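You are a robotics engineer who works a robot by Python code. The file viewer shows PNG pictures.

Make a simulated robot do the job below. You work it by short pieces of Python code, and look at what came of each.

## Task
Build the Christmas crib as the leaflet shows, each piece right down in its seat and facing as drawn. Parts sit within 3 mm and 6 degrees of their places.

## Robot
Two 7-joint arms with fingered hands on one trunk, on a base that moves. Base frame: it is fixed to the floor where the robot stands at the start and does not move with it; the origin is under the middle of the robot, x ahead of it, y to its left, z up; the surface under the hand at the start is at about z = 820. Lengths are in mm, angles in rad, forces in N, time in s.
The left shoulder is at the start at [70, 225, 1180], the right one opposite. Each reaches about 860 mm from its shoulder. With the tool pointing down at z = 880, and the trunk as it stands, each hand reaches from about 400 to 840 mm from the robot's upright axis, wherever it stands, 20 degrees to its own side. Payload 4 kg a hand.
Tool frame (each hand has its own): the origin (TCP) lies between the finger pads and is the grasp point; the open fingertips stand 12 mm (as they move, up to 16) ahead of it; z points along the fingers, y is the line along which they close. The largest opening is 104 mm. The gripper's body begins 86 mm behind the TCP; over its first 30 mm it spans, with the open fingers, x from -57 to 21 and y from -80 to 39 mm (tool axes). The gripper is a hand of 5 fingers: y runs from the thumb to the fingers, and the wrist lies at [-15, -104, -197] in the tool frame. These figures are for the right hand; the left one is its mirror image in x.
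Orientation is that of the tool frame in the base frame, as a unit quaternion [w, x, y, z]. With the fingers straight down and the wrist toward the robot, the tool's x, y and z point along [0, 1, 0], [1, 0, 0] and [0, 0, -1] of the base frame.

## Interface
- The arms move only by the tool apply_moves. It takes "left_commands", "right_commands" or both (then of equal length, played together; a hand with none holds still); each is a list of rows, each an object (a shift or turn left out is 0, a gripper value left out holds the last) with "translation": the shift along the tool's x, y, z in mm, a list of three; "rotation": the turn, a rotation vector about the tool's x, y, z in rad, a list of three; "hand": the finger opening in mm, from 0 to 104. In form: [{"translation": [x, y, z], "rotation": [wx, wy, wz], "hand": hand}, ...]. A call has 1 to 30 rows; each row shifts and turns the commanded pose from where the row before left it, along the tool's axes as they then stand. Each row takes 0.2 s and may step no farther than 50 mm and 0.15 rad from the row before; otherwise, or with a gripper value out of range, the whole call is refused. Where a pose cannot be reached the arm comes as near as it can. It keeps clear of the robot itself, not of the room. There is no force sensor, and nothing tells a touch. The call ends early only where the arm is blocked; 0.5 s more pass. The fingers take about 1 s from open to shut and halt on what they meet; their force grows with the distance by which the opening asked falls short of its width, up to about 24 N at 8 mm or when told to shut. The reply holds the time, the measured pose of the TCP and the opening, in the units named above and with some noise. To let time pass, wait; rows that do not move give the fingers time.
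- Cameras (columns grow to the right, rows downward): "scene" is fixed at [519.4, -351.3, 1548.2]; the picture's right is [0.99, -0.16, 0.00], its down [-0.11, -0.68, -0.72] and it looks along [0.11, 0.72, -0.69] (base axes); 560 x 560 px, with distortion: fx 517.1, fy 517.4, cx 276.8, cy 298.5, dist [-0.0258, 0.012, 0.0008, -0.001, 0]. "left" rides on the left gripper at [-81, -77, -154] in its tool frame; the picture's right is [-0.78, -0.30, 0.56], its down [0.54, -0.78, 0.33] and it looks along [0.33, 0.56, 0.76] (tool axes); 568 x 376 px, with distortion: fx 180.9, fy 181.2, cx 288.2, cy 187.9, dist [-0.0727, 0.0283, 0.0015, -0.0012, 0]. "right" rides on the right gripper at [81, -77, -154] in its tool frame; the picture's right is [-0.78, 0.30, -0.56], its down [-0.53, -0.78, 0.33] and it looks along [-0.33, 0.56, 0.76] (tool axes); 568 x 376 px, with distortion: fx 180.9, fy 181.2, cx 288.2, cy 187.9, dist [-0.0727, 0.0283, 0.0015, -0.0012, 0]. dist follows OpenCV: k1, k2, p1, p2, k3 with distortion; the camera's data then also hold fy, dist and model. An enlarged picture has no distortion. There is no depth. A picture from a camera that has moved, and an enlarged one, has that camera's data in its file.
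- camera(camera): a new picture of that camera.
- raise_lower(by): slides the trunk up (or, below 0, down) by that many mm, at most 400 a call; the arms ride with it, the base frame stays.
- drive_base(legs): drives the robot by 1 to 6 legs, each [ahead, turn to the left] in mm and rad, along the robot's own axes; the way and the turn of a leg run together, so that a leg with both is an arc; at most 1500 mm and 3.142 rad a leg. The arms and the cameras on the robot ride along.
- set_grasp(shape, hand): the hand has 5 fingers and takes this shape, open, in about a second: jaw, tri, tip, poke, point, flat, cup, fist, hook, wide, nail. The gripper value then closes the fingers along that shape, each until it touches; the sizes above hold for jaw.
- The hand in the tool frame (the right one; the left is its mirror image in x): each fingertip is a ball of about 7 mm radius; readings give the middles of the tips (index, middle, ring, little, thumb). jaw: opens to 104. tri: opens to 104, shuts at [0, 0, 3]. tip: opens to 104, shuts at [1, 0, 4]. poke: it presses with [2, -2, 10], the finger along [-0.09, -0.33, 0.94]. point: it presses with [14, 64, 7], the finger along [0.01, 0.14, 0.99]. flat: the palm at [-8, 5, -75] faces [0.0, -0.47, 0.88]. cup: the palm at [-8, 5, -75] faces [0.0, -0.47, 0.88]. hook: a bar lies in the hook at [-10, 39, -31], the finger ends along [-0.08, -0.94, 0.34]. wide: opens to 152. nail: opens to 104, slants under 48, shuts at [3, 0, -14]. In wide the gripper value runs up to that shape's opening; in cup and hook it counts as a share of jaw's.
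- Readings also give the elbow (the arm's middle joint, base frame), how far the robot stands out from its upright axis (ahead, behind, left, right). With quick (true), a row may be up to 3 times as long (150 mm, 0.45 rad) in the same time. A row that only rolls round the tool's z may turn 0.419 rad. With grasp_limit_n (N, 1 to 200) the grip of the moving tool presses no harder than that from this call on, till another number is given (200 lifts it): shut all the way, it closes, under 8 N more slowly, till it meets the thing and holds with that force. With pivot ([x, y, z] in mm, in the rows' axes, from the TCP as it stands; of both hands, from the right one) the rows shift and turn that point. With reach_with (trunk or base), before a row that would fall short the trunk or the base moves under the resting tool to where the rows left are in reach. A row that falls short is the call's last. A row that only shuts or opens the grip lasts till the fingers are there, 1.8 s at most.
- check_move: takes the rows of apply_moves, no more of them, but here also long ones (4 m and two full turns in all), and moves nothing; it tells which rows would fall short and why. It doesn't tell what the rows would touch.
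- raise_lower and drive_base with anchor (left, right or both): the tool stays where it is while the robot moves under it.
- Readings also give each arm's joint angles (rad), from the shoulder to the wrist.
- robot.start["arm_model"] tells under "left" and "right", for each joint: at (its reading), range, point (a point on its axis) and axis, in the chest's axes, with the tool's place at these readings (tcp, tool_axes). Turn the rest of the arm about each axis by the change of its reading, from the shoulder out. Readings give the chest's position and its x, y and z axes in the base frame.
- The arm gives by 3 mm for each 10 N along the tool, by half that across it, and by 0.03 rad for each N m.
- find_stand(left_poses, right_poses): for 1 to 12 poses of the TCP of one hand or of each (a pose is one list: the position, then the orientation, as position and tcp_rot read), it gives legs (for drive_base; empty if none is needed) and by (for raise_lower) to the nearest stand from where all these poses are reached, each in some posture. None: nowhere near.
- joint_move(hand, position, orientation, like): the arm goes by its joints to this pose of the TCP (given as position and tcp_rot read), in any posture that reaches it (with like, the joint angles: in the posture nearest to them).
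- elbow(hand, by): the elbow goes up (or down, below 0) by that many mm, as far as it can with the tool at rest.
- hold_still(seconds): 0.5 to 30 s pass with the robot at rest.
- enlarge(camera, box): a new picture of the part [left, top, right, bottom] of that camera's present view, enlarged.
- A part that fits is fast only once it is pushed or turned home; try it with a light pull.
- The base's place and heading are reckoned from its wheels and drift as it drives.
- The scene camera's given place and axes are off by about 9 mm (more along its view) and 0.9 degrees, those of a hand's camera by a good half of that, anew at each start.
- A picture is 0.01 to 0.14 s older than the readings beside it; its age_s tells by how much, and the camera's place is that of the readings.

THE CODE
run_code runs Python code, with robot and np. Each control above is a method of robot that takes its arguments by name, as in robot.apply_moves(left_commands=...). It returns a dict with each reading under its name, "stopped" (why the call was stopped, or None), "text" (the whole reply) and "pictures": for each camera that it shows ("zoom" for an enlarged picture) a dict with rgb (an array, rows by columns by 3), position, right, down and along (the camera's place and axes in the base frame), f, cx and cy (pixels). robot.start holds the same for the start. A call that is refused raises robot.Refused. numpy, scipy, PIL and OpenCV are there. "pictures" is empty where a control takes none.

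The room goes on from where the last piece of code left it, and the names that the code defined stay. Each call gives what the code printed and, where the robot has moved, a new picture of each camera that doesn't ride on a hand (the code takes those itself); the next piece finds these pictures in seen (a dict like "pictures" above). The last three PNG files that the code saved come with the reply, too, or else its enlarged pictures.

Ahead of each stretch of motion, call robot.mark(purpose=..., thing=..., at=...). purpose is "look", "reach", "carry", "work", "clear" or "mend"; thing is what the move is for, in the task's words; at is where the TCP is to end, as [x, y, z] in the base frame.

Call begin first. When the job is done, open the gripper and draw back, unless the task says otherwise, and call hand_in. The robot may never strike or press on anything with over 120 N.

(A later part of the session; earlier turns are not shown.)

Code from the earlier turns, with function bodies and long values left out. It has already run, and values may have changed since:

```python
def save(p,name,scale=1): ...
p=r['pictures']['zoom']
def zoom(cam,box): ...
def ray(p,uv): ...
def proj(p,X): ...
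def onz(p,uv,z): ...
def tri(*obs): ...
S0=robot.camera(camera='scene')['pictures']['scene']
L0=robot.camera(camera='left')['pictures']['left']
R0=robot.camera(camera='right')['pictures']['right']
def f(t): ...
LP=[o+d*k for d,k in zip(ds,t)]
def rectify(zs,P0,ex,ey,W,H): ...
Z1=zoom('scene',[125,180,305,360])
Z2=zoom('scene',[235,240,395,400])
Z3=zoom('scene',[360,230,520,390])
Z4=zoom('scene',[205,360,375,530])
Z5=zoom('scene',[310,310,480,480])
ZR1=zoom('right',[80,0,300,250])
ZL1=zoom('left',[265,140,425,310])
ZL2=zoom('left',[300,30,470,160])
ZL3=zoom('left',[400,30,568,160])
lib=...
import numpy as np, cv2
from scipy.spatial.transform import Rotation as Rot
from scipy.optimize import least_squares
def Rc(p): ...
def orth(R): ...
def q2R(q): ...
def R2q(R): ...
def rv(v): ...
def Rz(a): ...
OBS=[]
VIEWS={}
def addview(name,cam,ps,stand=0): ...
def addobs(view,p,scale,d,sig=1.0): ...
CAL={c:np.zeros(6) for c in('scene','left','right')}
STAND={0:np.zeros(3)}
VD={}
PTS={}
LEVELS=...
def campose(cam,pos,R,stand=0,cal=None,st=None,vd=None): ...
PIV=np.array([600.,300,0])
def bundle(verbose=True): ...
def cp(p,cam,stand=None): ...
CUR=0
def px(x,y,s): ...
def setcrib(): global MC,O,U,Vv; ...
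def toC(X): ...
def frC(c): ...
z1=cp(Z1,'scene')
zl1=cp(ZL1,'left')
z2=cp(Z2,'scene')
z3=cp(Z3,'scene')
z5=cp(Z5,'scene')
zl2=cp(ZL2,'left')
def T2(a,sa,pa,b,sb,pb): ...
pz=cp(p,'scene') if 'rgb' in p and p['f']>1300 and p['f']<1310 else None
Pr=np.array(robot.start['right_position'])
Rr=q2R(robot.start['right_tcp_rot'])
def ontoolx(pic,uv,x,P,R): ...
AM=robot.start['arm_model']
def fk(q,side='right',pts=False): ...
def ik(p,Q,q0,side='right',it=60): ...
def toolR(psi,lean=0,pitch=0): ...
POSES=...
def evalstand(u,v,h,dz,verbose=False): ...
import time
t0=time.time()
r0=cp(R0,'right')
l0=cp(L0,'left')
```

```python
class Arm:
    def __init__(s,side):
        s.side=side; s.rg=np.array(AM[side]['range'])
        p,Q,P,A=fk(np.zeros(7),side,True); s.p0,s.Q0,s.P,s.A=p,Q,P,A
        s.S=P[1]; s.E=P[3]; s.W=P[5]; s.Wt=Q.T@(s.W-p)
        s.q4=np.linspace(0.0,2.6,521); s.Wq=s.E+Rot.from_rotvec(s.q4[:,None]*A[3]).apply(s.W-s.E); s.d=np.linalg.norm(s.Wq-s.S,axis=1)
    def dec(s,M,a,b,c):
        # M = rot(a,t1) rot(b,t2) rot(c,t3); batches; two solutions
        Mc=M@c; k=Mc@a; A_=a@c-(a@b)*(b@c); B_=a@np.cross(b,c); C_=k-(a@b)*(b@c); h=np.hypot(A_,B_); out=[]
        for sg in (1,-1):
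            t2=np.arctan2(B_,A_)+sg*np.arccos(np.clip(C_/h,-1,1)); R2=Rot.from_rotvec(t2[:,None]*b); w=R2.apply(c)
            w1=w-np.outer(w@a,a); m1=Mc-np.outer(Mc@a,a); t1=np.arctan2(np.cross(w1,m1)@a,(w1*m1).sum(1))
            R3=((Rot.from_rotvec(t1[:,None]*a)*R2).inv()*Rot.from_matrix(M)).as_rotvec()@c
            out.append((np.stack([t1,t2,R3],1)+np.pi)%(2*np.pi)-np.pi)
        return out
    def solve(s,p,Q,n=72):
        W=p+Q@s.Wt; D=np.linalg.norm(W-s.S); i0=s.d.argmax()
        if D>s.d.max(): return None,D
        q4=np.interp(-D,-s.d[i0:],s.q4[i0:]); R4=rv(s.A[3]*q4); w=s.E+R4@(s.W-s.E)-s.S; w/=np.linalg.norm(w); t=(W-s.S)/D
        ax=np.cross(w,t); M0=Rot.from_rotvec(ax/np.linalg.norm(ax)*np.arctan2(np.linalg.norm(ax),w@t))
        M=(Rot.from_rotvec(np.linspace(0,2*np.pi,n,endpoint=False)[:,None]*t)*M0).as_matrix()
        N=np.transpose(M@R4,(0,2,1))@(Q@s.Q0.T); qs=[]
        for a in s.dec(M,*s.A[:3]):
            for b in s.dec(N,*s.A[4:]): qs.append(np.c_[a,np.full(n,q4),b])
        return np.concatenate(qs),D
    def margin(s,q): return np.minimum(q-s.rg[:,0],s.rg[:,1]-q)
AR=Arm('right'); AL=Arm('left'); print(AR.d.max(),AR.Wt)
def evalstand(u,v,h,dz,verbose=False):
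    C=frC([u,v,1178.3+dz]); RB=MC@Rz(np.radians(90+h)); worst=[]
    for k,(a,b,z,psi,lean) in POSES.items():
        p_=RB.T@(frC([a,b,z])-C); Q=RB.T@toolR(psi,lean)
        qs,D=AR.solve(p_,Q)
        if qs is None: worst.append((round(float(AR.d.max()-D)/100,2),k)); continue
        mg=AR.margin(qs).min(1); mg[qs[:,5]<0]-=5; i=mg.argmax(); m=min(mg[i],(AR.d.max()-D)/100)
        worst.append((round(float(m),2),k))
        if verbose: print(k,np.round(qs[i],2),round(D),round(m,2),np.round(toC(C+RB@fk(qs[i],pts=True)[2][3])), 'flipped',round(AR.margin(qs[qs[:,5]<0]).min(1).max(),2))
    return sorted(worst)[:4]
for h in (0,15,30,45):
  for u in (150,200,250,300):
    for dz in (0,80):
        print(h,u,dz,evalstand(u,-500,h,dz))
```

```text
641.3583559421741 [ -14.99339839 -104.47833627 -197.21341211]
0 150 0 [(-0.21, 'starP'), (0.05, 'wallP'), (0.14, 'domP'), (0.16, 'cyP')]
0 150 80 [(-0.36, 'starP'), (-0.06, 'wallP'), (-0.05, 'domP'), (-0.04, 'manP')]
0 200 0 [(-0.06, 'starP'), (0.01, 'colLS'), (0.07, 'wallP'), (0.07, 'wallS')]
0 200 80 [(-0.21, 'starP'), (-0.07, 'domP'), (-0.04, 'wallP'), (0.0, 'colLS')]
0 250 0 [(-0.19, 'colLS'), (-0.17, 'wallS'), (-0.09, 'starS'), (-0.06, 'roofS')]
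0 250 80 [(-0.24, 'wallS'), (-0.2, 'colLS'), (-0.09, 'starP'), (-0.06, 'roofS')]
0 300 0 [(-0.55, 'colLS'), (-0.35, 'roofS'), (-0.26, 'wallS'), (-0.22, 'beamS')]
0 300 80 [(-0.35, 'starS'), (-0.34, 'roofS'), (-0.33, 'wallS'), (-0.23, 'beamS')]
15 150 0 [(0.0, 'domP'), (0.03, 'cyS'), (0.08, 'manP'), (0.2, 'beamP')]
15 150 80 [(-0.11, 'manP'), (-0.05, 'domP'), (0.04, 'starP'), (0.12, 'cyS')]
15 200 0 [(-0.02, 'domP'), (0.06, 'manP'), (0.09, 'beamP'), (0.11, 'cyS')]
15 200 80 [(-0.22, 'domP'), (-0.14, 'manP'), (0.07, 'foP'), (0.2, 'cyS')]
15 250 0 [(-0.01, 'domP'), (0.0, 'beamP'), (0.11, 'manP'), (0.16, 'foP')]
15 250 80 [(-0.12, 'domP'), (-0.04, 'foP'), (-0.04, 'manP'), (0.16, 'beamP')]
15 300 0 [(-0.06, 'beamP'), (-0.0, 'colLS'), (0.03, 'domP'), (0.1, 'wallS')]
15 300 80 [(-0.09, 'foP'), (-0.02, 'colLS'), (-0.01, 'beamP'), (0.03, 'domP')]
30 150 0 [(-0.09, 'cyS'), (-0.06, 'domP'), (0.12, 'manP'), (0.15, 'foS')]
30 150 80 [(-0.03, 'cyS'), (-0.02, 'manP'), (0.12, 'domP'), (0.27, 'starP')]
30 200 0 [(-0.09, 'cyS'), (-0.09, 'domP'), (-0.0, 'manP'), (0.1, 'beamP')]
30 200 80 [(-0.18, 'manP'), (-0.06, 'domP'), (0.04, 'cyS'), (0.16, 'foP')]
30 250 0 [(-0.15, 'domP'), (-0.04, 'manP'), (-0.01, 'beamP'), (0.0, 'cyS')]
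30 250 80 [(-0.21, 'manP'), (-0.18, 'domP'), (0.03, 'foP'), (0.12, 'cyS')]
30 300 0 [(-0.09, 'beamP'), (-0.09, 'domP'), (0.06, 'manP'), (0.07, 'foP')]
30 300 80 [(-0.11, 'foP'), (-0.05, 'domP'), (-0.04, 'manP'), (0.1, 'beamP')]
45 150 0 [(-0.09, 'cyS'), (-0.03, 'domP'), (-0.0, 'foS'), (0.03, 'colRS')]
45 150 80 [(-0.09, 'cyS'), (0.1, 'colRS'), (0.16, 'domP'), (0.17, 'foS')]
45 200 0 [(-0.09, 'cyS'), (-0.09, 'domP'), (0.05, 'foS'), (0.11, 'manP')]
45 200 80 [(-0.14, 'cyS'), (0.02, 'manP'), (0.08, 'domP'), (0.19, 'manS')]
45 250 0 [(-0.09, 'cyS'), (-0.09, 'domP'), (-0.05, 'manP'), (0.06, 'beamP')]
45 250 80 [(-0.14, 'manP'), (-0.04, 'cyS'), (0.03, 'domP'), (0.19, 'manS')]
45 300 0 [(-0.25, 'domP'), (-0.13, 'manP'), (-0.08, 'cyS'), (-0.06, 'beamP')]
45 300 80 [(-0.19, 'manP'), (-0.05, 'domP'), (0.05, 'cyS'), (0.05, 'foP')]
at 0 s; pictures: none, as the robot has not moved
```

```python
POSES.update(domP=(394,-88,842,70,0),domS=(187,92,990,20,0),cyP=(390,213,890,60,0),cyS=(210,-62,915,70,0),foP=(606,-17,836,60,10),manP=(485,10,845,15,20),colLS=(-66,0,955,50,10),colRS=(66,0,955,45,0),colAP=(363,124,928,45,0))
res=[]
for h in (5,10,15,20,25,30):
  for u in (100,130,160,190,220):
    for v in (-500,-530):
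      for dz in (-50,0,40):
        e=evalstand(u,v,h,dz); res.append((e[0][0],h,u,v,dz,e))
res.sort(reverse=True)
for r_ in res[:12]: print(r_)
evalstand(*[res[0][i] for i in (2,3,1,4)],verbose=True)
```

```text
(0.18, 15, 160, -500, 0, [(0.18, 'beamP'), (0.18, 'manP'), (0.22, 'cyS'), (0.24, 'starP')])
(0.16, 30, 190, -530, 0, [(0.16, 'cyS'), (0.17, 'beamP'), (0.17, 'manP'), (0.29, 'domP')])
(0.16, 25, 190, -530, 0, [(0.16, 'beamP'), (0.16, 'manP'), (0.22, 'cyS'), (0.29, 'starP')])
(0.16, 25, 160, -530, 0, [(0.16, 'starP'), (0.21, 'cyS'), (0.22, 'manP'), (0.24, 'beamP')])
(0.16, 20, 190, -530, 0, [(0.16, 'beamP'), (0.17, 'manP'), (0.19, 'starP'), (0.28, 'cyS')])
(0.16, 20, 160, -500, 0, [(0.16, 'cyS'), (0.18, 'beamP'), (0.18, 'manP'), (0.29, 'domP')])
(0.15, 30, 160, -530, 40, [(0.15, 'manP'), (0.16, 'starP'), (0.19, 'cyS'), (0.31, 'foS')])
(0.15, 30, 160, -530, 0, [(0.15, 'cyS'), (0.23, 'starP'), (0.24, 'manP'), (0.25, 'beamP')])
(0.15, 25, 130, -500, 40, [(0.15, 'cyS'), (0.18, 'manP'), (0.22, 'starP'), (0.25, 'foS')])
(0.15, 20, 130, -500, 0, [(0.15, 'cyS'), (0.21, 'starP'), (0.24, 'manP'), (0.25, 'foS')])
(0.14, 20, 130, -500, 40, [(0.14, 'starP'), (0.15, 'manP'), (0.2, 'cyS'), (0.31, 'foS')])
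(0.13, 30, 160, -530, -50, [(0.13, 'cyS'), (0.18, 'beamP'), (0.19, 'foS'), (0.23, 'manP')])
wallP [ 1.74  0.81 -2.1   0.99 -1.57  0.72 -2.59] 583 0.41 [ 517.  -85. 1208.] flipped 0.95
wallS [ 1.67  0.2  -1.77  1.43 -2.11  1.39 -1.54] 509 0.6 [ 318.  -47. 1206.] flipped 0.6
manP [-0.51  1.19  0.19  2.22 -2.69  1.13 -2.56] 321 0.18 [ 667. -335. 1064.] flipped 0.3
manS [ 1.74  0.33 -2.18  1.71 -2.33  0.46 -2.62] 449 0.39 [ 367.  -47. 1222.] flipped 0.8
colBP [ 1.66  0.84 -1.88  1.6  -2.27  1.3  -2.05] 475 0.6 [ 523.  -87. 1193.] flipped 0.69
colLS [ 1.52  0.17 -1.59  1.65 -2.24  1.27 -2.22] 463 0.57 [ 310.  -48. 1161.] flipped 0.57
colAP [-0.79  2.19  0.26  1.73 -0.82  0.32  2.67] 447 0.33 [ 578. -159. 1302.] flipped 0.79
colRS [ 1.91  0.55 -2.05  2.02 -2.08  0.83 -1.93] 376 0.5 [ 439.  -66. 1267.] flipped 0.5
beamP [-0.72  2.36 -0.86  2.33  2.29  0.89 -0.07] 289 0.18 [ 554. -160. 1338.] flipped 0.18
beamS [ 1.89  0.14 -1.93  1.77 -1.94  1.41 -1.19] 438 0.54 [ 305.  -63. 1275.] flipped 0.54
roofP [ 1.24  1.45 -1.53  1.63 -2.04  0.73 -2.45] 467 0.55 [ 659. -234. 1159.] flipped 0.88
roofS [ 1.92  0.18 -1.86  1.61 -1.89  1.41 -1.42] 473 0.59 [ 319.  -63. 1284.] flipped 0.59
starP [1.4  0.34 1.6  0.67 2.2  1.03 2.21] 617 0.24 [ 406.  -51. 1127.] flipped 0.64
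starS [ 2.12  0.17 -1.87  1.53 -1.67  1.41 -1.53] 489 0.57 [ 321.  -91. 1344.] flipped 0.57
stP [ 1.59  0.75 -2.04  1.8  -2.34  1.45 -1.56] 430 0.52 [ 499.  -75. 1173.] flipped 0.52
stS [ 0.48  0.67 -0.6   2.08 -2.22  1.26  2.56] 360 0.44 [ 514. -191.  951.] flipped 0.44
toP [ 1.36  1.31 -1.62  1.82 -1.13  0.93  2.11] 426 0.7 [ 636. -194. 1155.] flipped 0.7
toS [ 1.82  0.73 -1.98  1.94 -2.16  1.25 -1.51] 396 0.58 [ 493.  -77. 1234.] flipped 0.58
domP [-0.6   2.22 -0.41  2.19  1.02  0.27  0.26] 329 0.32 [ 587. -185. 1327.] flipped 0.32
domS [ 1.89  0.84 -1.94  1.95 -2.03  1.06 -1.96] 393 0.56 [ 527.  -97. 1244.] flipped 0.56
cyP [ 1.44  1.   -1.66  1.08 -1.02  0.91  2.2 ] 570 0.71 [ 569. -119. 1151.] flipped 0.97
cyS [-0.87  2.28  0.46  2.29 -2.03  0.29 -2.52] 302 0.22 [ 550. -136. 1307.] flipped 0.22
foP [ 0.98  1.82 -1.61  1.67 -0.63  0.6   1.49] 460 0.75 [ 687. -340. 1212.] flipped 0.63
foS [ 0.34  0.35 -0.53  2.15 -2.45  1.51  2.59] 339 0.36 [ 430. -232.  888.] flipped 0.36
at 0 s; pictures: none, as the robot has not moved
```

```python
def elbowpos(qs):
    M=Rot.from_rotvec(qs[:,:1]*AR.A[0])*Rot.from_rotvec(qs[:,1:2]*AR.A[1])*Rot.from_rotvec(qs[:,2:3]*AR.A[2])
    return AR.S+M.apply(AR.E-AR.S)
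def evalstand(u,v,h,dz,verbose=False):
    C=frC([u,v,1178.3+dz]); RB=MC@Rz(np.radians(90+h)); worst=[]
    for k,(a,b,z,psi,lean) in POSES.items():
        p_=RB.T@(frC([a,b,z])-C); Q=RB.T@toolR(psi,lean)
        qs,D=AR.solve(p_,Q)
        if qs is None: worst.append((round(float(AR.d.max()-D)/100,2),k)); continue
        E=elbowpos(qs)
        ok=(qs[:,5]<0)&(qs[:,2]<0.3)&(qs[:,0]>0)&(E[:,2]+C[2]>1020)&(qs[:,4]>-0.8)
        if not ok.any(): worst.append((-1,k)); continue
        qs=qs[ok];E=E[ok]
        mg=AR.margin(qs).min(1); i=mg.argmax(); m=min(mg[i],(AR.d.max()-D)/100)
        worst.append((round(float(m),2),k))
        if verbose: print(k,np.round(qs[i],2),round(D),round(m,2),np.round(toC(C+RB@E[i])), 'elbow z range',np.round((E[mg>0.1,2]+C[2])[[0,-1]]) if (mg>0.1).any() else None)
    return sorted(worst)[:4]
res=[]
for h in (5,15,25,35):
  for u in (160,200,240,280):
    for v in (-500,-530,-560):
      for dz in (0,60,120):
        e=evalstand(u,v,h,dz); res.append((e[0][0],h,u,v,dz,e))
res.sort(reverse=True)
for r_ in res[:25]: print(r_)
evalstand(*[res[0][i] for i in (2,3,1,4)],verbose=True)
```

```text
(0.23, 35, 240, -560, 60, [(0.23, 'starP'), (0.25, 'beamP'), (0.31, 'cyS'), (0.34, 'foP')])
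(0.22, 15, 200, -500, 60, [(0.22, 'beamP'), (0.27, 'starP'), (0.32, 'cyS'), (0.37, 'manP')])
(0.21, 25, 200, -530, 60, [(0.21, 'starP'), (0.27, 'beamP'), (0.29, 'cyS'), (0.36, 'foP')])
(0.2, 25, 200, -500, 60, [(0.2, 'cyS'), (0.22, 'beamP'), (0.3, 'manP'), (0.32, 'domP')])
(0.19, 35, 200, -530, 60, [(0.19, 'cyS'), (0.29, 'beamP'), (0.32, 'foP'), (0.34, 'manP')])
(0.19, 25, 240, -530, 60, [(0.19, 'beamP'), (0.33, 'cyS'), (0.35, 'starP'), (0.36, 'domP')])
(0.18, 35, 280, -560, 60, [(0.18, 'beamP'), (0.35, 'cyS'), (0.36, 'domP'), (0.36, 'manP')])
(0.18, 25, 280, -560, 60, [(0.18, 'starP'), (0.19, 'beamP'), (0.28, 'wallP'), (0.41, 'wallS')])
(0.18, 25, 160, -500, 60, [(0.18, 'cyS'), (0.31, 'beamP'), (0.31, 'starP'), (0.32, 'foP')])
(0.18, 15, 160, -500, 0, [(0.18, 'beamP'), (0.22, 'cyS'), (0.24, 'starP'), (0.3, 'manP')])
(0.16, 35, 160, -530, 60, [(0.16, 'starP'), (0.18, 'cyS'), (0.24, 'beamP'), (0.3, 'foS')])
(0.16, 25, 160, -530, 0, [(0.16, 'starP'), (0.21, 'cyS'), (0.24, 'beamP'), (0.31, 'foS')])
(0.15, 15, 240, -500, 60, [(0.15, 'beamP'), (0.32, 'colLS'), (0.34, 'wallS'), (0.35, 'domP')])
(0.14, 25, 240, -500, 60, [(0.14, 'beamP'), (0.23, 'cyS'), (0.27, 'manP'), (0.28, 'domP')])
(0.14, 25, 200, -530, 0, [(0.14, 'beamP'), (0.22, 'cyS'), (0.27, 'manP'), (0.29, 'domP')])
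(0.14, 15, 280, -500, 120, [(0.14, 'wallS'), (0.16, 'colLS'), (0.22, 'beamS'), (0.23, 'roofS')])
(0.13, 35, 280, -530, 60, [(0.13, 'beamP'), (0.25, 'cyS'), (0.27, 'domP'), (0.27, 'manP')])
(0.13, 35, 200, -530, 120, [(0.13, 'domP'), (0.14, 'beamP'), (0.17, 'starP'), (0.18, 'foP')])
(0.13, 25, 280, -530, 60, [(0.13, 'beamP'), (0.33, 'domP'), (0.35, 'manP'), (0.38, 'cyS')])
(0.12, 35, 240, -500, 60, [(0.12, 'cyS'), (0.16, 'beamP'), (0.22, 'manP'), (0.24, 'domP')])
(0.12, 35, 240, -560, 0, [(0.12, 'beamP'), (0.24, 'cyS'), (0.27, 'manP'), (0.29, 'domP')])
(0.12, 25, 240, -560, 0, [(0.12, 'beamP'), (0.18, 'starP'), (0.34, 'domP'), (0.34, 'manP')])
(0.12, 15, 240, -530, 60, [(0.12, 'starP'), (0.22, 'beamP'), (0.25, 'wallP'), (0.3, 'wallS')])
(0.11, 35, 200, -530, 0, [(0.11, 'cyS'), (0.17, 'beamP'), (0.22, 'manP'), (0.25, 'foS')])
(0.11, 35, 160, -530, 0, [(0.11, 'cyS'), (0.19, 'beamP'), (0.19, 'foS'), (0.27, 'starP')])
wallP [ 1.31  1.13 -1.53  0.95  1.23 -0.78  0.61] 587 0.54 [ 535.  -82. 1199.] elbow z range [1071. 1076.]
wallS [ 1.6   0.44 -1.88  1.31  1.   -1.29  1.66] 531 0.69 [ 310.  -51. 1241.] elbow z range [1022. 1021.]
manP [ 0.27  1.7  -1.16  2.13  0.16 -0.92  1.56] 345 0.38 [ 654. -184. 1265.] elbow z range [1265. 1217.]
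manS [ 1.17  0.69 -1.55  1.56  0.76 -0.69  0.08] 483 0.95 [ 403.  -60. 1135.] elbow z range [1276. 1024.]
colBP [ 1.47  1.1  -1.8   1.53  0.78 -1.27  1.17] 490 0.74 [ 524.  -74. 1217.] elbow z range [1281. 1026.]
colLS [ 1.44  0.43 -1.65  1.53  0.82 -1.16  0.97] 489 0.83 [ 308.  -55. 1196.] elbow z range [1339. 1027.]
colAP [ 0.87  1.54 -1.2   1.7   1.52 -0.6  -0.02] 453 0.82 [ 639. -163. 1225.] elbow z range [1225. 1044.]
colRS [ 1.66  0.85 -1.96  1.93  0.88 -0.92  1.21] 398 0.59 [ 445.  -49. 1252.] elbow z range [1329. 1031.]
beamP [ 0.16  1.91 -1.6   2.26 -0.61 -0.79  2.61] 308 0.25 [ 653. -204. 1328.] elbow z range [1328. 1192.]
beamS [ 1.74  0.41 -2.    1.66  1.07 -1.41  1.98] 462 0.56 [ 302.  -57. 1282.] elbow z range [1374. 1081.]
roofP [ 0.9   1.66 -1.51  1.6   0.91 -0.5   1.09] 475 0.91 [ 659. -189. 1245.] elbow z range [1260. 1213.]
roofS [ 1.78  0.45 -1.93  1.53  1.12 -1.4   1.77] 490 0.6 [ 317.  -55. 1296.] elbow z range [1024. 1023.]
starP [ 0.59  1.01  0.03  0.66  0.86 -0.94 -0.17] 619 0.23 [ 549. -120. 1105.] elbow z range [1105. 1110.]
starS [ 2.    0.43 -1.99  1.51  1.32 -1.42  1.68] 494 0.57 [ 321.  -72. 1358.] elbow z range [1428. 1204.]
stP [ 1.37  0.99 -1.94  1.67  0.72 -1.41  1.65] 460 0.59 [ 492.  -64. 1193.] elbow z range [1254. 1025.]
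stS [ 1.3   1.15 -1.82  1.96  0.77 -0.52  0.16] 390 0.55 [ 541.  -86. 1192.] elbow z range [1248. 1021.]
toP [ 1.12  1.53 -1.6   1.76  2.1  -0.69 -1.12] 439 0.75 [ 636. -160. 1223.] elbow z range [1223. 1204.]
toS [ 1.53  1.02 -1.8   1.86  0.8  -1.31  1.64] 415 0.65 [ 498.  -63. 1225.] elbow z range [1321. 1032.]
domP [ 0.54  1.78 -1.48  2.12  1.86 -0.07 -0.76] 349 0.4 [ 666. -206. 1282.] elbow z range [1282. 1200.]
domS [ 1.72  1.12 -1.91  1.9   0.93 -1.08  1.26] 404 0.61 [ 530.  -77. 1255.] elbow z range [1316. 1023.]
cyP [ 0.69  1.18 -0.73  1.03  1.81 -0.95 -0.9 ] 577 0.64 [ 573. -120. 1140.] elbow z range [1045. 1052.]
cyS [ 1.6   1.37 -2.07  2.21  0.97 -0.59  0.49] 324 0.31 [ 598. -121. 1231.] elbow z range [1253. 1058.]
foP [ 1.48  2.06 -2.22  1.64  2.52 -0.46 -1.71] 465 0.34 [ 710. -317. 1239.] elbow z range [1253. 1074.]
foS [ 1.44  0.94 -2.03  2.01  0.59 -0.58  0.57] 376 0.5 [ 477.  -58. 1202.] elbow z range [1256. 1029.]
at 0 s; pictures: none, as the robot has not moved
```

```python
def toolR(psi,lean=0,pitch=0):
    """left hand. psi: yaw (deg, CCW from crib's back); lean: top of hand toward the index side (-x); pitch: top toward the thumb side (-y)"""
    a=np.radians(psi); y=np.array([-np.sin(a),np.cos(a),0]); z=np.array([0,0,-1.]); x=np.cross(y,z)
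    return MC@np.stack([x,y,z],1)@rv([0,np.radians(lean),0])@rv([-np.radians(pitch),0,0])
print(np.round(MC.T@toolR(0,20,0)@[0,0,-1],2),np.round(MC.T@toolR(0,0,20)@[0,0,-1],2))
POSES=dict(wallP=(413,307,935,0,0),wallS=(0,104,961,0,0),manP=(485,10,845,15,0),manS=(0,45,872,90,0),manS2=(0,45,872,-90,20),
 colBP=(332,194,928,-30,0),colLS=(-66,0,955,0,0),colAP=(363,124,928,-30,0),colRS=(66,0,955,-20,0),
 beamP=(535,-118,836,4,0),beamS=(0,0,975,0,0),roofP=(530,145,872,0,0),roofS=(0,52,1025,0,0),
 starP=(590,290,895,0,0),starS=(0,52,1110,0,0),stP=(305,105,845,-10,0),stS=(157,5,872,90,0),
 toP=(333,18,885,90,0),toS=(187,92,950,0,0),domP=(394,-88,842,-50,0),domS=(187,92,990,0,0),cyP=(390,213,890,-30,0),cyS=(210,-62,915,-45,0),foP=(606,-17,836,-60,0),foS=(101,-61,862,-70,10))
def elbowpos(qs,A=AL):
    M=Rot.from_rotvec(qs[:,:1]*A.A[0])*Rot.from_rotvec(qs[:,1:2]*A.A[1])*Rot.from_rotvec(qs[:,2:3]*A.A[2])
    return A.S+M.apply(A.E-A.S)
def evalstand(u,v,h,dz,verbose=False):
    C=frC([u,v,1178.3+dz]); RB=MC@Rz(np.radians(90+h)); worst=[]
    for k,(a,b,z,psi,lean) in POSES.items():
        p_=RB.T@(frC([a,b,z])-C); Q=RB.T@toolR(psi,lean)
        qs,D=AL.solve(p_,Q)
        if qs is None: worst.append((round(float(AL.d.max()-D)/100,2),k)); continue
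        E=elbowpos(qs)
        ok=(qs[:,5]<0)&(qs[:,2]>-0.3)&(qs[:,0]>-0.5)&(E[:,2]+C[2]>1020)
        if not ok.any(): worst.append((-1,k)); continue
        qs=qs[ok];E=E[ok]
        mg=AL.margin(qs).min(1); i=mg.argmax(); m=min(mg[i],(AL.d.max()-D)/100)
        worst.append((round(float(m),2),k))
        if verbose: print(k,np.round(qs[i],2),round(D),round(m,2),np.round(toC(C+RB@E[i])), 'elbow z range',np.round([(E[mg>0.1,2]+C[2]).min(),(E[mg>0.1,2]+C[2]).max()]) if (mg>0.1).any() else None)
    return sorted(worst)[:4]
res=[]
for h in (-12,-22.6,-32,-42):
  for u in (380,420,460,500,540):
    for v in (-490,-520,-550):
      for dz in (0,60,120):
        e=evalstand(u,v,h,dz); res.append((e[0][0],h,u,v,dz,e))
res.sort(reverse=True)
for r_ in res[:25]: print(r_)
evalstand(*[res[0][i] for i in (2,3,1,4)],verbose=True)
```

```text
[ 0.34 -0.    0.94] [-0.   -0.34  0.94]
(0.02, -42, 540, -490, 120, [(0.02, 'manS2'), (0.05, 'cyS'), (0.12, 'beamP'), (0.14, 'foS')])
(0.02, -42, 500, -490, 120, [(0.02, 'beamP'), (0.05, 'cyS'), (0.12, 'domP'), (0.16, 'foS')])
(0.02, -42, 500, -520, 120, [(0.02, 'beamP'), (0.08, 'foS'), (0.12, 'cyS'), (0.19, 'domP')])
(-0.02, -42, 500, -550, 120, [(-0.02, 'beamP'), (0.05, 'manS2'), (0.19, 'cyS'), (0.23, 'domP')])
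(-0.07, -42, 540, -550, 60, [(-0.07, 'manS2'), (-0.06, 'foS'), (-0.01, 'beamP'), (0.17, 'cyS')])
(-0.08, -32, 540, -520, 120, [(-0.08, 'manP'), (-0.04, 'foP'), (-0.03, 'beamP'), (0.03, 'manS2')])
(-0.09, -42, 460, -520, 120, [(-0.09, 'manP'), (-0.05, 'beamP'), (-0.04, 'foP'), (0.11, 'cyS')])
(-0.1, -32, 540, -490, 120, [(-0.1, 'manP'), (-0.08, 'foP'), (-0.0, 'beamP'), (0.03, 'roofP')])
(-0.1, -42, 540, -520, 60, [(-0.1, 'beamP'), (0.01, 'foS'), (0.08, 'manS2'), (0.1, 'cyS')])
(-0.11, -42, 540, -490, 60, [(-0.11, 'beamP'), (0.02, 'cyS'), (0.04, 'manS2'), (0.09, 'foS')])
(-0.11, -42, 540, -520, 120, [(-0.11, 'manS2'), (0.09, 'beamP'), (0.13, 'cyS'), (0.2, 'foS')])
(-0.12, -32, 500, -550, 120, [(-0.12, 'beamP'), (-0.1, 'manP'), (-0.05, 'foP'), (0.05, 'starP')])
(-0.13, -32, 540, -550, 120, [(-0.13, 'manS2'), (-0.09, 'beamP'), (-0.04, 'manP'), (0.0, 'foP')])
(-0.14, -32, 500, -520, 120, [(-0.14, 'manP'), (-0.09, 'foP'), (-0.06, 'beamP'), (0.05, 'roofP')])
(-0.15, -22.6, 540, -550, 120, [(-0.15, 'starP'), (-0.14, 'beamP'), (-0.13, 'manP'), (-0.09, 'foP')])
(-0.16, -32, 460, -550, 120, [(-0.16, 'beamP'), (-0.14, 'manP'), (-0.11, 'starP'), (-0.09, 'foP')])
(-0.16, -42, 420, -520, 120, [(-0.16, 'beamP'), (-0.14, 'manP'), (-0.08, 'foP'), (0.06, 'domP')])
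(-0.17, -22.6, 540, -520, 120, [(-0.17, 'manP'), (-0.13, 'foP'), (-0.07, 'beamP'), (0.01, 'toP')])
(-0.17, -42, 380, -550, 120, [(-0.17, 'beamP'), (-0.12, 'manP'), (-0.12, 'starP'), (-0.06, 'foP')])
(-0.18, -42, 460, -550, 120, [(-0.18, 'beamP'), (-0.04, 'manP'), (0.01, 'foP'), (0.06, 'foS')])
(-0.19, -32, 460, -520, 120, [(-0.19, 'manP'), (-0.13, 'foP'), (-0.1, 'beamP'), (0.01, 'toP')])
(-0.19, -42, 420, -490, 120, [(-0.19, 'manP'), (-0.13, 'foP'), (-0.1, 'beamP'), (0.01, 'roofP')])
(-0.2, -32, 380, -490, 120, [(-0.2, 'foP'), (-0.17, 'manP'), (-0.14, 'beamP'), (-0.12, 'toP')])
(-0.2, -42, 380, -520, 120, [(-0.2, 'beamP'), (-0.17, 'manP'), (-0.11, 'foP'), (0.02, 'domP')])
(-0.21, -12, 500, -490, 120, [(-0.21, 'manP'), (-0.2, 'foP'), (-0.18, 'starP'), (-0.17, 'beamP')])
wallP [ 0.2   1.18 -0.26  1.39  0.74 -0.98  0.82] 518 1.03 [ 225.  -52. 1173.] elbow z range [1033. 1353.]
wallS [ 2.14  1.24  1.82  1.27 -1.31 -1.06 -2.01] 540 0.75 [ 235.  -17. 1342.] elbow z range [1058. 1376.]
manP [-0.43  0.52 -0.05  2.19 -0.18 -1.5   1.31] 330 0.33 [ 231. -253. 1029.] elbow z range [1029. 1078.]
manS [ 0.37  0.41  1.75  1.47 -0.73 -1.2   0.47] 503 0.81 [ 377. -111. 1022.] elbow z range [1022. 1355.]
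manS2 [-0.5   0.98  1.71  0.3   0.98 -1.75 -2.72] 639 0.02 [ 152. -158. 1153.] elbow z range [1151. 1154.]
colBP [-0.35  0.71  0.75  1.66  0.96 -1.18 -0.29] 461 0.8 [ 205. -188. 1068.] elbow z range [1023. 1411.]
colLS [ 2.25  1.46  1.54  1.19 -1.26 -1.27 -2.1 ] 553 0.72 [ 183.  -57. 1310.] elbow z range [1066. 1321.]
colAP [-0.39  0.49  0.81  1.96  0.82 -1.3  -0.24] 391 0.56 [ 230. -247. 1030.] elbow z range [1030. 1429.]
colRS [ 1.82  1.17  1.91  1.62 -1.22 -1.5  -2.51] 471 0.49 [2.610e+02 1.000e+00 1.319e+03] elbow z range [1023. 1397.]
beamP [ 2.85  2.38  2.39  2.32 -0.34 -1.69  1.75] 293 0.12 [ 220. -186. 1056.] elbow z range [1056. 1056.]
beamS [ 2.21  1.25  1.6   1.54 -1.21 -1.29 -2.25] 488 0.71 [ 228.  -23. 1349.] elbow z range [1031. 1387.]
roofP [-0.06  0.64 -0.01  1.87  0.13 -1.35  0.94] 412 0.64 [ 276. -155. 1032.] elbow z range [1032. 1305.]
roofS [ 2.19  1.14  1.56  1.48 -1.25 -1.3  -2.06] 500 0.71 [ 256.   -9. 1368.] elbow z range [1060. 1427.]
starP [ 0.51  0.67 -0.3   1.27  0.26 -1.21  0.84] 539 0.8 [ 368.  -46. 1079.] elbow z range [1030. 1303.]
starS [ 2.33  1.02  1.3   1.51 -1.35 -1.4  -1.95] 494 0.61 [ 276.  -12. 1409.] elbow z range [1101. 1473.]
stP [ 1.04  0.1   2.09  1.86 -0.26 -1.42 -1.75] 416 0.48 [ 567.  -49. 1124.] elbow z range [1022. 1343.]
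stS [ 1.01  0.09  2.03  1.95 -0.98 -0.81  0.12] 393 0.5 [ 565.  -53. 1117.] elbow z range [1026. 1329.]
toP [ 1.55 -0.16  2.34  2.07 -1.57 -0.32  0.63] 363 0.22 [ 668.  -70. 1277.] elbow z range [1190. 1308.]
toS [-0.45  0.36  1.25  1.92  0.72 -1.4  -0.17] 400 0.59 [ 236. -290. 1024.] elbow z range [1024. 1446.]
domP [ 2.43  1.43  2.34  2.23 -0.94 -0.77  2.29] 318 0.23 [ 196.  -45. 1313.] elbow z range [1313. 1313.]
domS [ 2.39  0.8   1.91  1.97 -1.05 -0.87 -2.43] 387 0.54 [ 335.   -8. 1452.] elbow z range [1024. 1480.]
cyP [-0.23  0.74  0.51  1.59  0.86 -1.06 -0.17] 478 0.92 [ 224. -163. 1063.] elbow z range [1020. 1335.]
cyS [ 1.21  0.77  2.27  1.98 -1.02 -1.93 -2.95] 384 0.05 [ 380.   27. 1205.] elbow z range None
foP [-0.32  0.54 -0.06  2.07  0.51 -1.02 -0.03] 363 0.45 [ 248. -226. 1023.] elbow z range [1023. 1073.]
foS [-0.46  0.29  1.64  1.45  1.13 -1.87 -1.94] 505 0.14 [ 242. -317. 1021.] elbow z range [1021. 1021.]
at 0 s; pictures: none, as the robot has not moved
```

```python
def evalstand(u,v,h,dz,verbose=False):
    C=frC([u,v,1178.3+dz]); RB=MC@Rz(np.radians(90+h)); worst=[]
    for k,(a,b,z,psi,lean) in POSES.items():
        p_=RB.T@(frC([a,b,z])-C); Q=RB.T@toolR(psi,lean)
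        qs,D=AL.solve(p_,Q)
        if qs is None: worst.append((round(float(AL.d.max()-D)/100,2),k)); continue
        E=elbowpos(qs)
        ok=(qs[:,5]<0)&(qs[:,2]<0.5)&(qs[:,0]>-0.3)&(E[:,2]+C[2]>1040)&(qs[:,4]>-1.5)
        if not ok.any(): worst.append((-1,k)); continue
        qs=qs[ok];E=E[ok]
        mg=AL.margin(qs).min(1); i=mg.argmax(); m=min(mg[i],(AL.d.max()-D)/100)
        worst.append((round(float(m),2),k))
        if verbose: print(k,np.round(qs[i],2),round(D),round(m,2),np.round(toC(C+RB@E[i])), 'elbow z range',np.round([(E[mg>0.1,2]+C[2]).min(),(E[mg>0.1,2]+C[2]).max()]) if (mg>0.1).any() else None)
    return sorted(worst)[:4]
res=[]
for h in (-5,-14,-22.6,-32):
  for u in (340,380,420,460,500):
    for v in (-490,-520,-550):
      for dz in (0,60,120):
        e=evalstand(u,v,h,dz); res.append((e[0][0],h,u,v,dz,e))
res.sort(reverse=True)
for r_ in res[:20]: print(r_)
for d in (120,150,165):
    for dz in (0,60,120): print(d,dz,evalstand(358+.384*d,-641+.923*d,-22.6,dz))
evalstand(*[res[0][i] for i in (2,3,1,4)],verbose=True)
```

```text
(0.15, -32, 500, -550, 60, [(0.15, 'toP'), (0.22, 'starP'), (0.24, 'domP'), (0.26, 'beamP')])
(0.12, -32, 500, -550, 0, [(0.12, 'domP'), (0.13, 'beamP'), (0.14, 'toP'), (0.25, 'beamS')])
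(0.11, -32, 500, -520, 120, [(0.11, 'toP'), (0.21, 'foS'), (0.28, 'manS2'), (0.3, 'stS')])
(0.09, -22.6, 500, -520, 0, [(0.09, 'toP'), (0.1, 'domP'), (0.19, 'beamP'), (0.25, 'starP')])
(0.08, -22.6, 500, -520, 60, [(0.08, 'manS2'), (0.1, 'toP'), (0.13, 'starP'), (0.22, 'domP')])
(0.08, -32, 460, -550, 0, [(0.08, 'toP'), (0.1, 'domP'), (0.17, 'starP'), (0.23, 'beamP')])
(0.07, -22.6, 500, -490, 120, [(0.07, 'toP'), (0.09, 'manS2'), (0.19, 'foS'), (0.22, 'starP')])
(0.07, -32, 500, -490, 120, [(0.07, 'toP'), (0.19, 'stS'), (0.2, 'foS'), (0.23, 'starS')])
(0.07, -32, 500, -520, 60, [(0.07, 'toP'), (0.16, 'domP'), (0.21, 'beamP'), (0.27, 'beamS')])
(0.06, -14, 500, -490, 60, [(0.06, 'starP'), (0.07, 'toP'), (0.22, 'domP'), (0.3, 'cyS')])
(0.06, -32, 460, -520, 120, [(0.06, 'toP'), (0.15, 'starP'), (0.19, 'foS'), (0.28, 'manS2')])
(0.06, -32, 460, -550, 60, [(0.06, 'starP'), (0.09, 'toP'), (0.23, 'domP'), (0.33, 'beamS')])
(0.05, -14, 500, -490, 0, [(0.05, 'toP'), (0.09, 'domP'), (0.17, 'starP'), (0.24, 'beamP')])
(0.05, -32, 500, -550, 120, [(0.05, 'starP'), (0.11, 'manS2'), (0.17, 'toP'), (0.22, 'foS')])
(0.04, -22.6, 500, -490, 60, [(0.04, 'toP'), (0.15, 'domP'), (0.22, 'manS2'), (0.27, 'beamP')])
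(0.03, -22.6, 460, -490, 120, [(0.03, 'toP'), (0.05, 'starP'), (0.13, 'manS2'), (0.21, 'foS')])
(0.03, -22.6, 460, -520, 0, [(0.03, 'toP'), (0.07, 'starP'), (0.1, 'domP'), (0.2, 'cyS')])
(0.03, -32, 500, -520, 0, [(0.03, 'domP'), (0.06, 'toP'), (0.08, 'beamP'), (0.16, 'beamS')])
(0.02, -32, 500, -490, 60, [(0.02, 'toP'), (0.09, 'domP'), (0.17, 'beamP'), (0.2, 'beamS')])
(0.01, -22.6, 500, -490, 0, [(0.01, 'domP'), (0.02, 'toP'), (0.14, 'beamP'), (0.17, 'stS')])
120 0 [(-0.3, 'starP'), (0.03, 'toP'), (0.15, 'cyS'), (0.17, 'domP')]
120 60 [(-0.4, 'starP'), (0.04, 'toP'), (0.21, 'stS'), (0.22, 'cyS')]
120 120 [(-0.55, 'starP'), (0.07, 'toP'), (0.11, 'wallP'), (0.23, 'stS')]
150 0 [(-0.04, 'toP'), (-0.0, 'starP'), (0.08, 'cyS'), (0.08, 'domP')]
150 60 [(-0.11, 'starP'), (-0.04, 'toP'), (0.15, 'cyS'), (0.19, 'stS')]
150 120 [(-0.27, 'starP'), (0.02, 'toP'), (0.08, 'manS2'), (0.22, 'foS')]
165 0 [(-0.07, 'toP'), (0.04, 'domP'), (0.05, 'cyS'), (0.14, 'starP')]
165 60 [(-0.05, 'toP'), (0.03, 'starP'), (0.12, 'cyS'), (0.17, 'domP')]
165 120 [(-0.13, 'starP'), (-0.01, 'toP'), (0.12, 'manS2'), (0.21, 'stS')]
wallP [ 1.01  0.83 -0.79  0.96  0.72 -1.07  0.61] 586 0.55 [ 257.  -74. 1126.] elbow z range [1056. 1262.]
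wallS [ 1.    1.94 -1.58  1.35  2.06 -0.46 -0.22] 524 0.63 [  34. -276. 1292.] elbow z range [1050. 1340.]
manP [ 1.15  1.01 -1.74  2.03  0.52 -1.5   2.07] 372 0.48 [ 209.  -82. 1158.] elbow z range [1044. 1248.]
manS [ 0.84  1.71 -1.53  1.49  1.08 -1.2   2.19] 499 0.81 [  57. -213. 1257.] elbow z range [1197. 1304.]
manS2 [ 2.66  2.09 -2.25  0.8   1.73 -1.57 -2.25] 605 0.31 [  66. -266. 1100.] elbow z range [1072. 1151.]
colBP [ 0.31  1.19 -0.26  1.47  1.18 -0.96  0.04] 502 1.05 [ 118. -162. 1123.] elbow z range [1050. 1256.]
colLS [ 1.13  2.17 -1.81  1.42  2.42 -0.45 -0.69] 511 0.4 [  23. -353. 1307.] elbow z range [1050. 1320.]
colAP [ 0.02  0.93  0.18  1.79  0.89 -1.23  0.11] 431 0.72 [ 134. -210. 1044.] elbow z range [1044. 1234.]
colRS [ 0.96  2.18 -1.68  1.75  2.45 -0.36 -0.83] 441 0.38 [  32. -344. 1335.] elbow z range [1042. 1350.]
beamP [ 1.08  0.8  -1.86  2.26  0.38 -1.73  2.24] 311 0.26 [ 269.  -73. 1119.] elbow z range [1048. 1225.]
beamS [ 0.82  2.23 -1.65  1.69  2.42 -0.26 -0.51] 454 0.34 [  42. -342. 1364.] elbow z range [1048. 1377.]
roofP [ 1.24  0.92 -1.63  1.59  0.68 -1.14  1.52] 476 0.87 [ 241.  -66. 1168.] elbow z range [1050. 1266.]
roofS [ 1.37  2.16 -1.57  1.56  1.72 -0.76 -0.06] 483 0.41 [  18. -357. 1272.] elbow z range [1041. 1395.]
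starP [ 1.01  0.21 -0.12  0.65 -0.09 -1.08  0.53] 620 0.22 [ 441.  -95. 1085.] elbow z range [1083. 1222.]
starS [ 2.26  2.1  -1.56  1.54  1.23 -1.51 -0.1 ] 487 0.47 [  35. -312. 1144.] elbow z range [1089. 1434.]
stP [-0.26  0.93  0.19  1.79  0.63 -1.03  0.53] 431 0.72 [ 104. -257. 1044.] elbow z range [1044. 1223.]
stS [ 0.36  1.62 -0.95  1.89  1.02 -1.53  2.59] 408 0.41 [  72. -187. 1241.] elbow z range [1223. 1258.]
toP [ 1.25  1.18 -1.68  1.86  1.15 -1.85  2.86] 416 0.15 [ 165.  -99. 1192.] elbow z range [1192. 1211.]
toS [ 1.48  1.88 -1.8   1.88  1.01 -0.76  0.83] 410 0.63 [  31. -273. 1242.] elbow z range [1043. 1411.]
domP [ 1.01  1.62 -1.86  2.27  0.21 -0.48  1.14] 306 0.24 [  66. -196. 1232.] elbow z range [1232. 1247.]
domS [ 1.8   1.94 -1.88  1.91  1.07 -0.97  0.68] 403 0.6 [  28. -287. 1209.] elbow z range [1051. 1443.]
cyP [ 0.69  1.14 -0.8   1.35  1.16 -0.81  0.18] 525 1.16 [ 153. -125. 1132.] elbow z range [1048. 1250.]
cyS [ 1.13  2.15 -1.83  2.1   1.99 -0.33 -0.72] 354 0.42 [  23. -348. 1303.] elbow z range [1115. 1338.]
foP [ 0.52  0.86 -0.88  1.88  0.71 -0.95  0.38] 410 0.63 [ 209. -139. 1047.] elbow z range [1047. 1243.]
foS [ 1.48  2.16 -2.13  1.67  2.44 -0.71 -1.85] 460 0.41 [  16. -365. 1244.] elbow z range [1105. 1273.]
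at 0 s; pictures: none, as the robot has not moved
```

```python
POSES.pop('manS2'); POSES.update(toP=(333,18,885,0,0),toS=(187,92,950,-90,20))
def legs_end(legs,u=358.,v=-641.,h=-22.57):
    h=np.radians(h)
    for a,t in legs:
        ch=a if abs(t)<1e-6 else 2*a/t*np.sin(t/2); d=h+t/2
        u+=-np.sin(d)*ch; v+=np.cos(d)*ch; h+=t
    return u,v,np.degrees(h)
for legs in ([[130,-.2]],[[150,-.2]],[[150,-.1]],[[130,-.35]],[[0,-.5],[150,.35]],[[0,-.7],[165,.55]],[[0,-.9],[175,.75]],[[0,-.45],[150,.15]],[[0,-.55],[150,.3]]):
    e=legs_end(legs)
    for dz in (30,60,90): print(legs,np.round(e),dz,evalstand(*e,dz))
```

```text
[[130, -0.2]] [ 420. -527.  -34.] 30 [(0.09, 'domP'), (0.15, 'cyS'), (0.17, 'beamS'), (0.18, 'toP')]
[[130, -0.2]] [ 420. -527.  -34.] 60 [(0.15, 'starP'), (0.16, 'domP'), (0.19, 'cyS'), (0.23, 'toP')]
[[130, -0.2]] [ 420. -527.  -34.] 90 [(0.07, 'starP'), (0.24, 'cyS'), (0.24, 'domP'), (0.25, 'stS')]
[[150, -0.2]] [ 429. -509.  -34.] 30 [(0.04, 'domP'), (0.12, 'cyS'), (0.12, 'toP'), (0.13, 'beamS')]
[[150, -0.2]] [ 429. -509.  -34.] 60 [(0.12, 'domP'), (0.16, 'cyS'), (0.18, 'toP'), (0.19, 'stS')]
[[150, -0.2]] [ 429. -509.  -34.] 90 [(0.2, 'domP'), (0.21, 'cyS'), (0.24, 'toP'), (0.26, 'stS')]
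[[150, -0.1]] [ 422. -506.  -28.] 30 [(0.08, 'domP'), (0.11, 'cyS'), (0.17, 'toP'), (0.19, 'starP')]
[[150, -0.1]] [ 422. -506.  -28.] 60 [(0.12, 'starP'), (0.15, 'cyS'), (0.15, 'domP'), (0.19, 'stS')]
[[150, -0.1]] [ 422. -506.  -28.] 90 [(0.05, 'starP'), (0.2, 'cyS'), (0.22, 'stS'), (0.23, 'domP')]
[[130, -0.35]] [ 428. -532.  -43.] 30 [(0.05, 'domP'), (0.09, 'colRS'), (0.1, 'colLS'), (0.12, 'roofS')]
[[130, -0.35]] [ 428. -532.  -43.] 60 [(0.12, 'domP'), (0.13, 'roofS'), (0.14, 'colRS'), (0.18, 'foS')]
[[130, -0.35]] [ 428. -532.  -43.] 90 [(-0.02, 'domP'), (0.19, 'roofS'), (0.19, 'starS'), (0.22, 'stS')]
[[0, -0.5], [150, 0.35]] [ 456. -529.  -31.] 30 [(-0.13, 'stS'), (0.11, 'domP'), (0.2, 'toP'), (0.23, 'beamS')]
[[0, -0.5], [150, 0.35]] [ 456. -529.  -31.] 60 [(0.18, 'domP'), (0.2, 'starP'), (0.25, 'toP'), (0.27, 'cyS')]
[[0, -0.5], [150, 0.35]] [ 456. -529.  -31.] 90 [(0.12, 'starP'), (0.25, 'domP'), (0.31, 'cyS'), (0.31, 'stS')]
[[0, -0.7], [165, 0.55]] [ 477. -530.  -31.] 30 [(0.11, 'domP'), (0.2, 'toP'), (0.22, 'beamP'), (0.24, 'beamS')]
[[0, -0.7], [165, 0.55]] [ 477. -530.  -31.] 60 [(-0.34, 'stS'), (0.18, 'domP'), (0.25, 'toP'), (0.28, 'starP')]
[[0, -0.7], [165, 0.55]] [ 477. -530.  -31.] 90 [(0.2, 'starP'), (0.26, 'domP'), (0.31, 'toP'), (0.33, 'foS')]
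[[0, -0.9], [175, 0.75]] [ 494. -537.  -31.] 30 [(0.14, 'domP'), (0.19, 'beamP'), (0.23, 'toP'), (0.27, 'beamS')]
[[0, -0.9], [175, 0.75]] [ 494. -537.  -31.] 60 [(0.05, 'toP'), (0.21, 'domP'), (0.26, 'beamP'), (0.28, 'starP')]
[[0, -0.9], [175, 0.75]] [ 494. -537.  -31.] 90 [(0.2, 'starP'), (0.28, 'domP'), (0.31, 'foS'), (0.33, 'beamP')]
[[0, -0.45], [150, 0.15]] [ 462. -533.  -40.] 30 [(0.07, 'domP'), (0.1, 'beamS'), (0.15, 'colRS'), (0.15, 'toP')]
[[0, -0.45], [150, 0.15]] [ 462. -533.  -40.] 60 [(0.14, 'domP'), (0.16, 'beamS'), (0.19, 'colLS'), (0.19, 'colRS')]
[[0, -0.45], [150, 0.15]] [ 462. -533.  -40.] 90 [(0.22, 'colLS'), (0.22, 'domP'), (0.24, 'colRS'), (0.24, 'roofS')]
[[0, -0.55], [150, 0.3]] [ 465. -536.  -37.] 30 [(0.09, 'domP'), (0.16, 'beamS'), (0.18, 'toP'), (0.19, 'beamP')]
[[0, -0.55], [150, 0.3]] [ 465. -536.  -37.] 60 [(0.16, 'domP'), (0.21, 'beamS'), (0.23, 'toP'), (0.25, 'colRS')]
[[0, -0.55], [150, 0.3]] [ 465. -536.  -37.] 90 [(-0.13, 'domP'), (0.27, 'stS'), (0.28, 'starS'), (0.29, 'colLS')]
at 0 s; pictures: none, as the robot has not moved
```

```python
robot.mark(purpose='reach',thing='wall',at=[round(float(a),1) for a in frC([413,307,935])])
r=robot.raise_lower(by=80); print(r['stopped'],r['left_position'],r['right_position'])
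r=robot.drive_base(legs=[[140,-0.2]]); print(r['text'])
r=robot.set_grasp(shape='tri',hand='left'); print(r['text'])
LAST=r
L1=robot.camera(camera='left')['pictures']['left']; save(L1,'l.png',2.5)
```

```text
None [405.4, 488.0, 1247.8] [508.1, 36.1, 1145.3]
clock: 3.4
left_position: [629.3, 384.8, 1248.3]
left_tcp_rot: [0.001, 0.774, 0.633, 0.0]
left_width: 103.5
left_shape: jaw
left_fingertips: [[-5.9, 57.8, 3.5], [10.8, 59.2, 4.4], [27.9, 59.9, 0.0], [43.3, 56.8, -19.3], [-0.4, -59.0, 1.5]]
left_joint angles: [0.084, 1.417, 0.696, 1.899, 1.489, -1.735, 0.229]
left_elbow: [332.8, 510.0, 1224.5]
right_position: [642.2, -78.2, 1145.0]
right_tcp_rot: [0.0, 0.772, 0.635, -0.001]
right_width: 103.6
right_shape: jaw
right_fingertips: [[6.0, 58.3, 3.1], [-10.4, 59.2, 3.7], [-28.5, 58.9, -0.3], [-43.6, 56.9, -19.6], [-0.1, -58.8, 2.4]]
right_joint angles: [1.541, 0.222, -1.285, 1.834, -2.194, 1.817, -1.707]
right_elbow: [471.4, -362.5, 1257.2]
trunk travel left (down, up): [-757.0, 183.0]
robot x, y, heading: [138.7, -12.8, -0.194]
stands out: [583.0, 270.0, 616.0, 340.0]
chest position: [136.8, -14.1, 1262.3]
chest axes: [[0.9808, -0.1951, 0.0005], [0.1951, 0.9808, -0.0002], [-0.0004, 0.0003, 1.0]]
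clock: 4.3
left_position: [629.3, 385.9, 1249.3]
left_tcp_rot: [0.001, 0.774, 0.633, 0.0]
left_width: 102.1
left_shape: tri
left_fingertips: [[-7.5, 57.8, 2.5], [9.4, 59.4, 3.6], [24.5, -6.4, -53.9], [37.0, -9.4, -56.0], [-0.4, -59.7, 2.2]]
left_joint angles: [0.084, 1.415, 0.698, 1.899, 1.489, -1.735, 0.229]
left_elbow: [332.8, 510.0, 1224.5]
right_position: [641.7, -79.0, 1146.4]
right_tcp_rot: [0.0, 0.773, 0.634, 0.0]
right_width: 103.6
right_shape: jaw
right_fingertips: [[6.0, 58.3, 3.1], [-10.4, 59.2, 3.7], [-28.5, 58.9, -0.3], [-43.6, 56.9, -19.6], [-0.1, -58.8, 2.4]]
right_joint angles: [1.541, 0.222, -1.285, 1.834, -2.194, 1.817, -1.705]
right_elbow: [471.4, -362.5, 1257.2]
trunk travel left (down, up): [-757.0, 183.0]
robot x, y, heading: [138.6, -12.7, -0.194]
stands out: [584.0, 270.0, 616.0, 340.0]
chest position: [137.7, -13.6, 1261.6]
chest axes: [[0.9808, -0.1953, -0.0004], [0.1953, 0.9808, -0.0002], [0.0004, 0.0001, 1.0]]
at 4 s; pictures: scene, l.png
```

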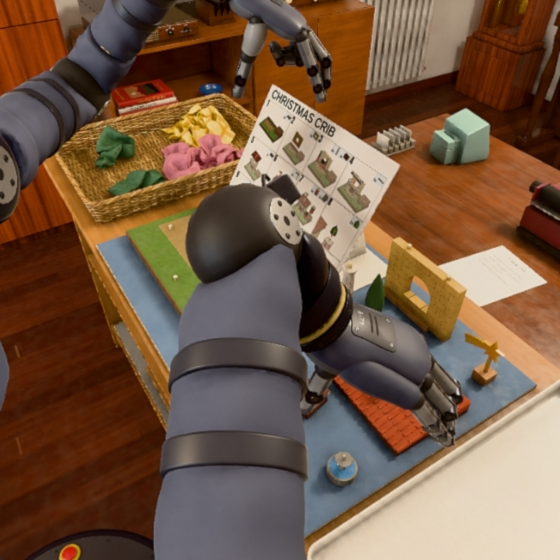

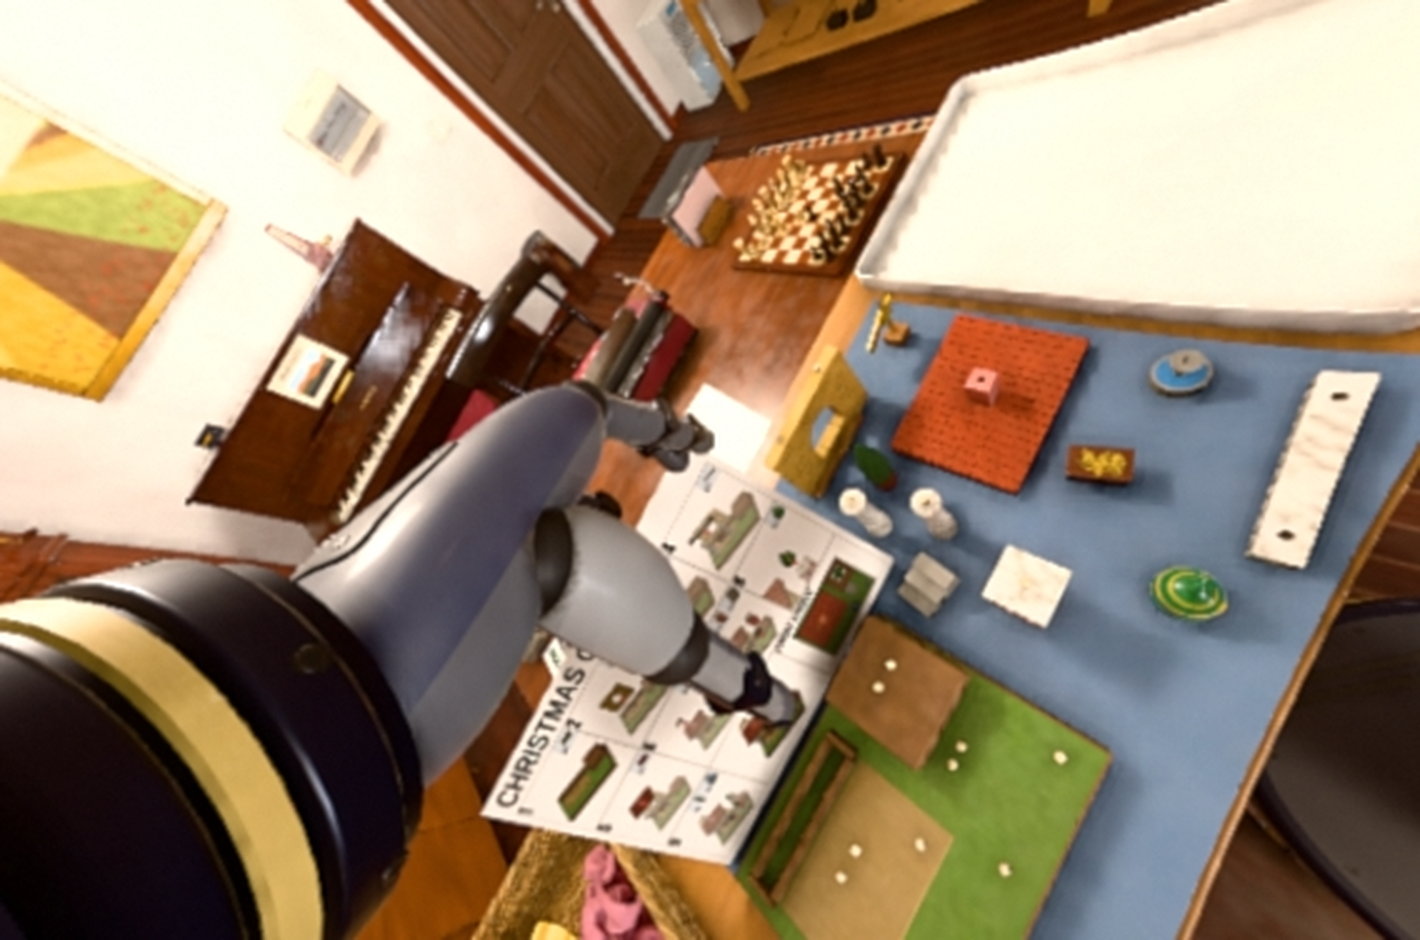

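```python
STAND[1]=np.zeros(3); CUR=1
ZA=zoom('left',[290,235,460,376]); save(ZA,'a.png',2.5)
ZB=zoom('left',[300,115,470,240]); save(ZB,'b.png',2.5)
ZC=zoom('left',[398,120,568,255]); save(ZC,'c.png',2.5)
```

```text
at 4 s; pictures: a.png, b.png, c.png
```

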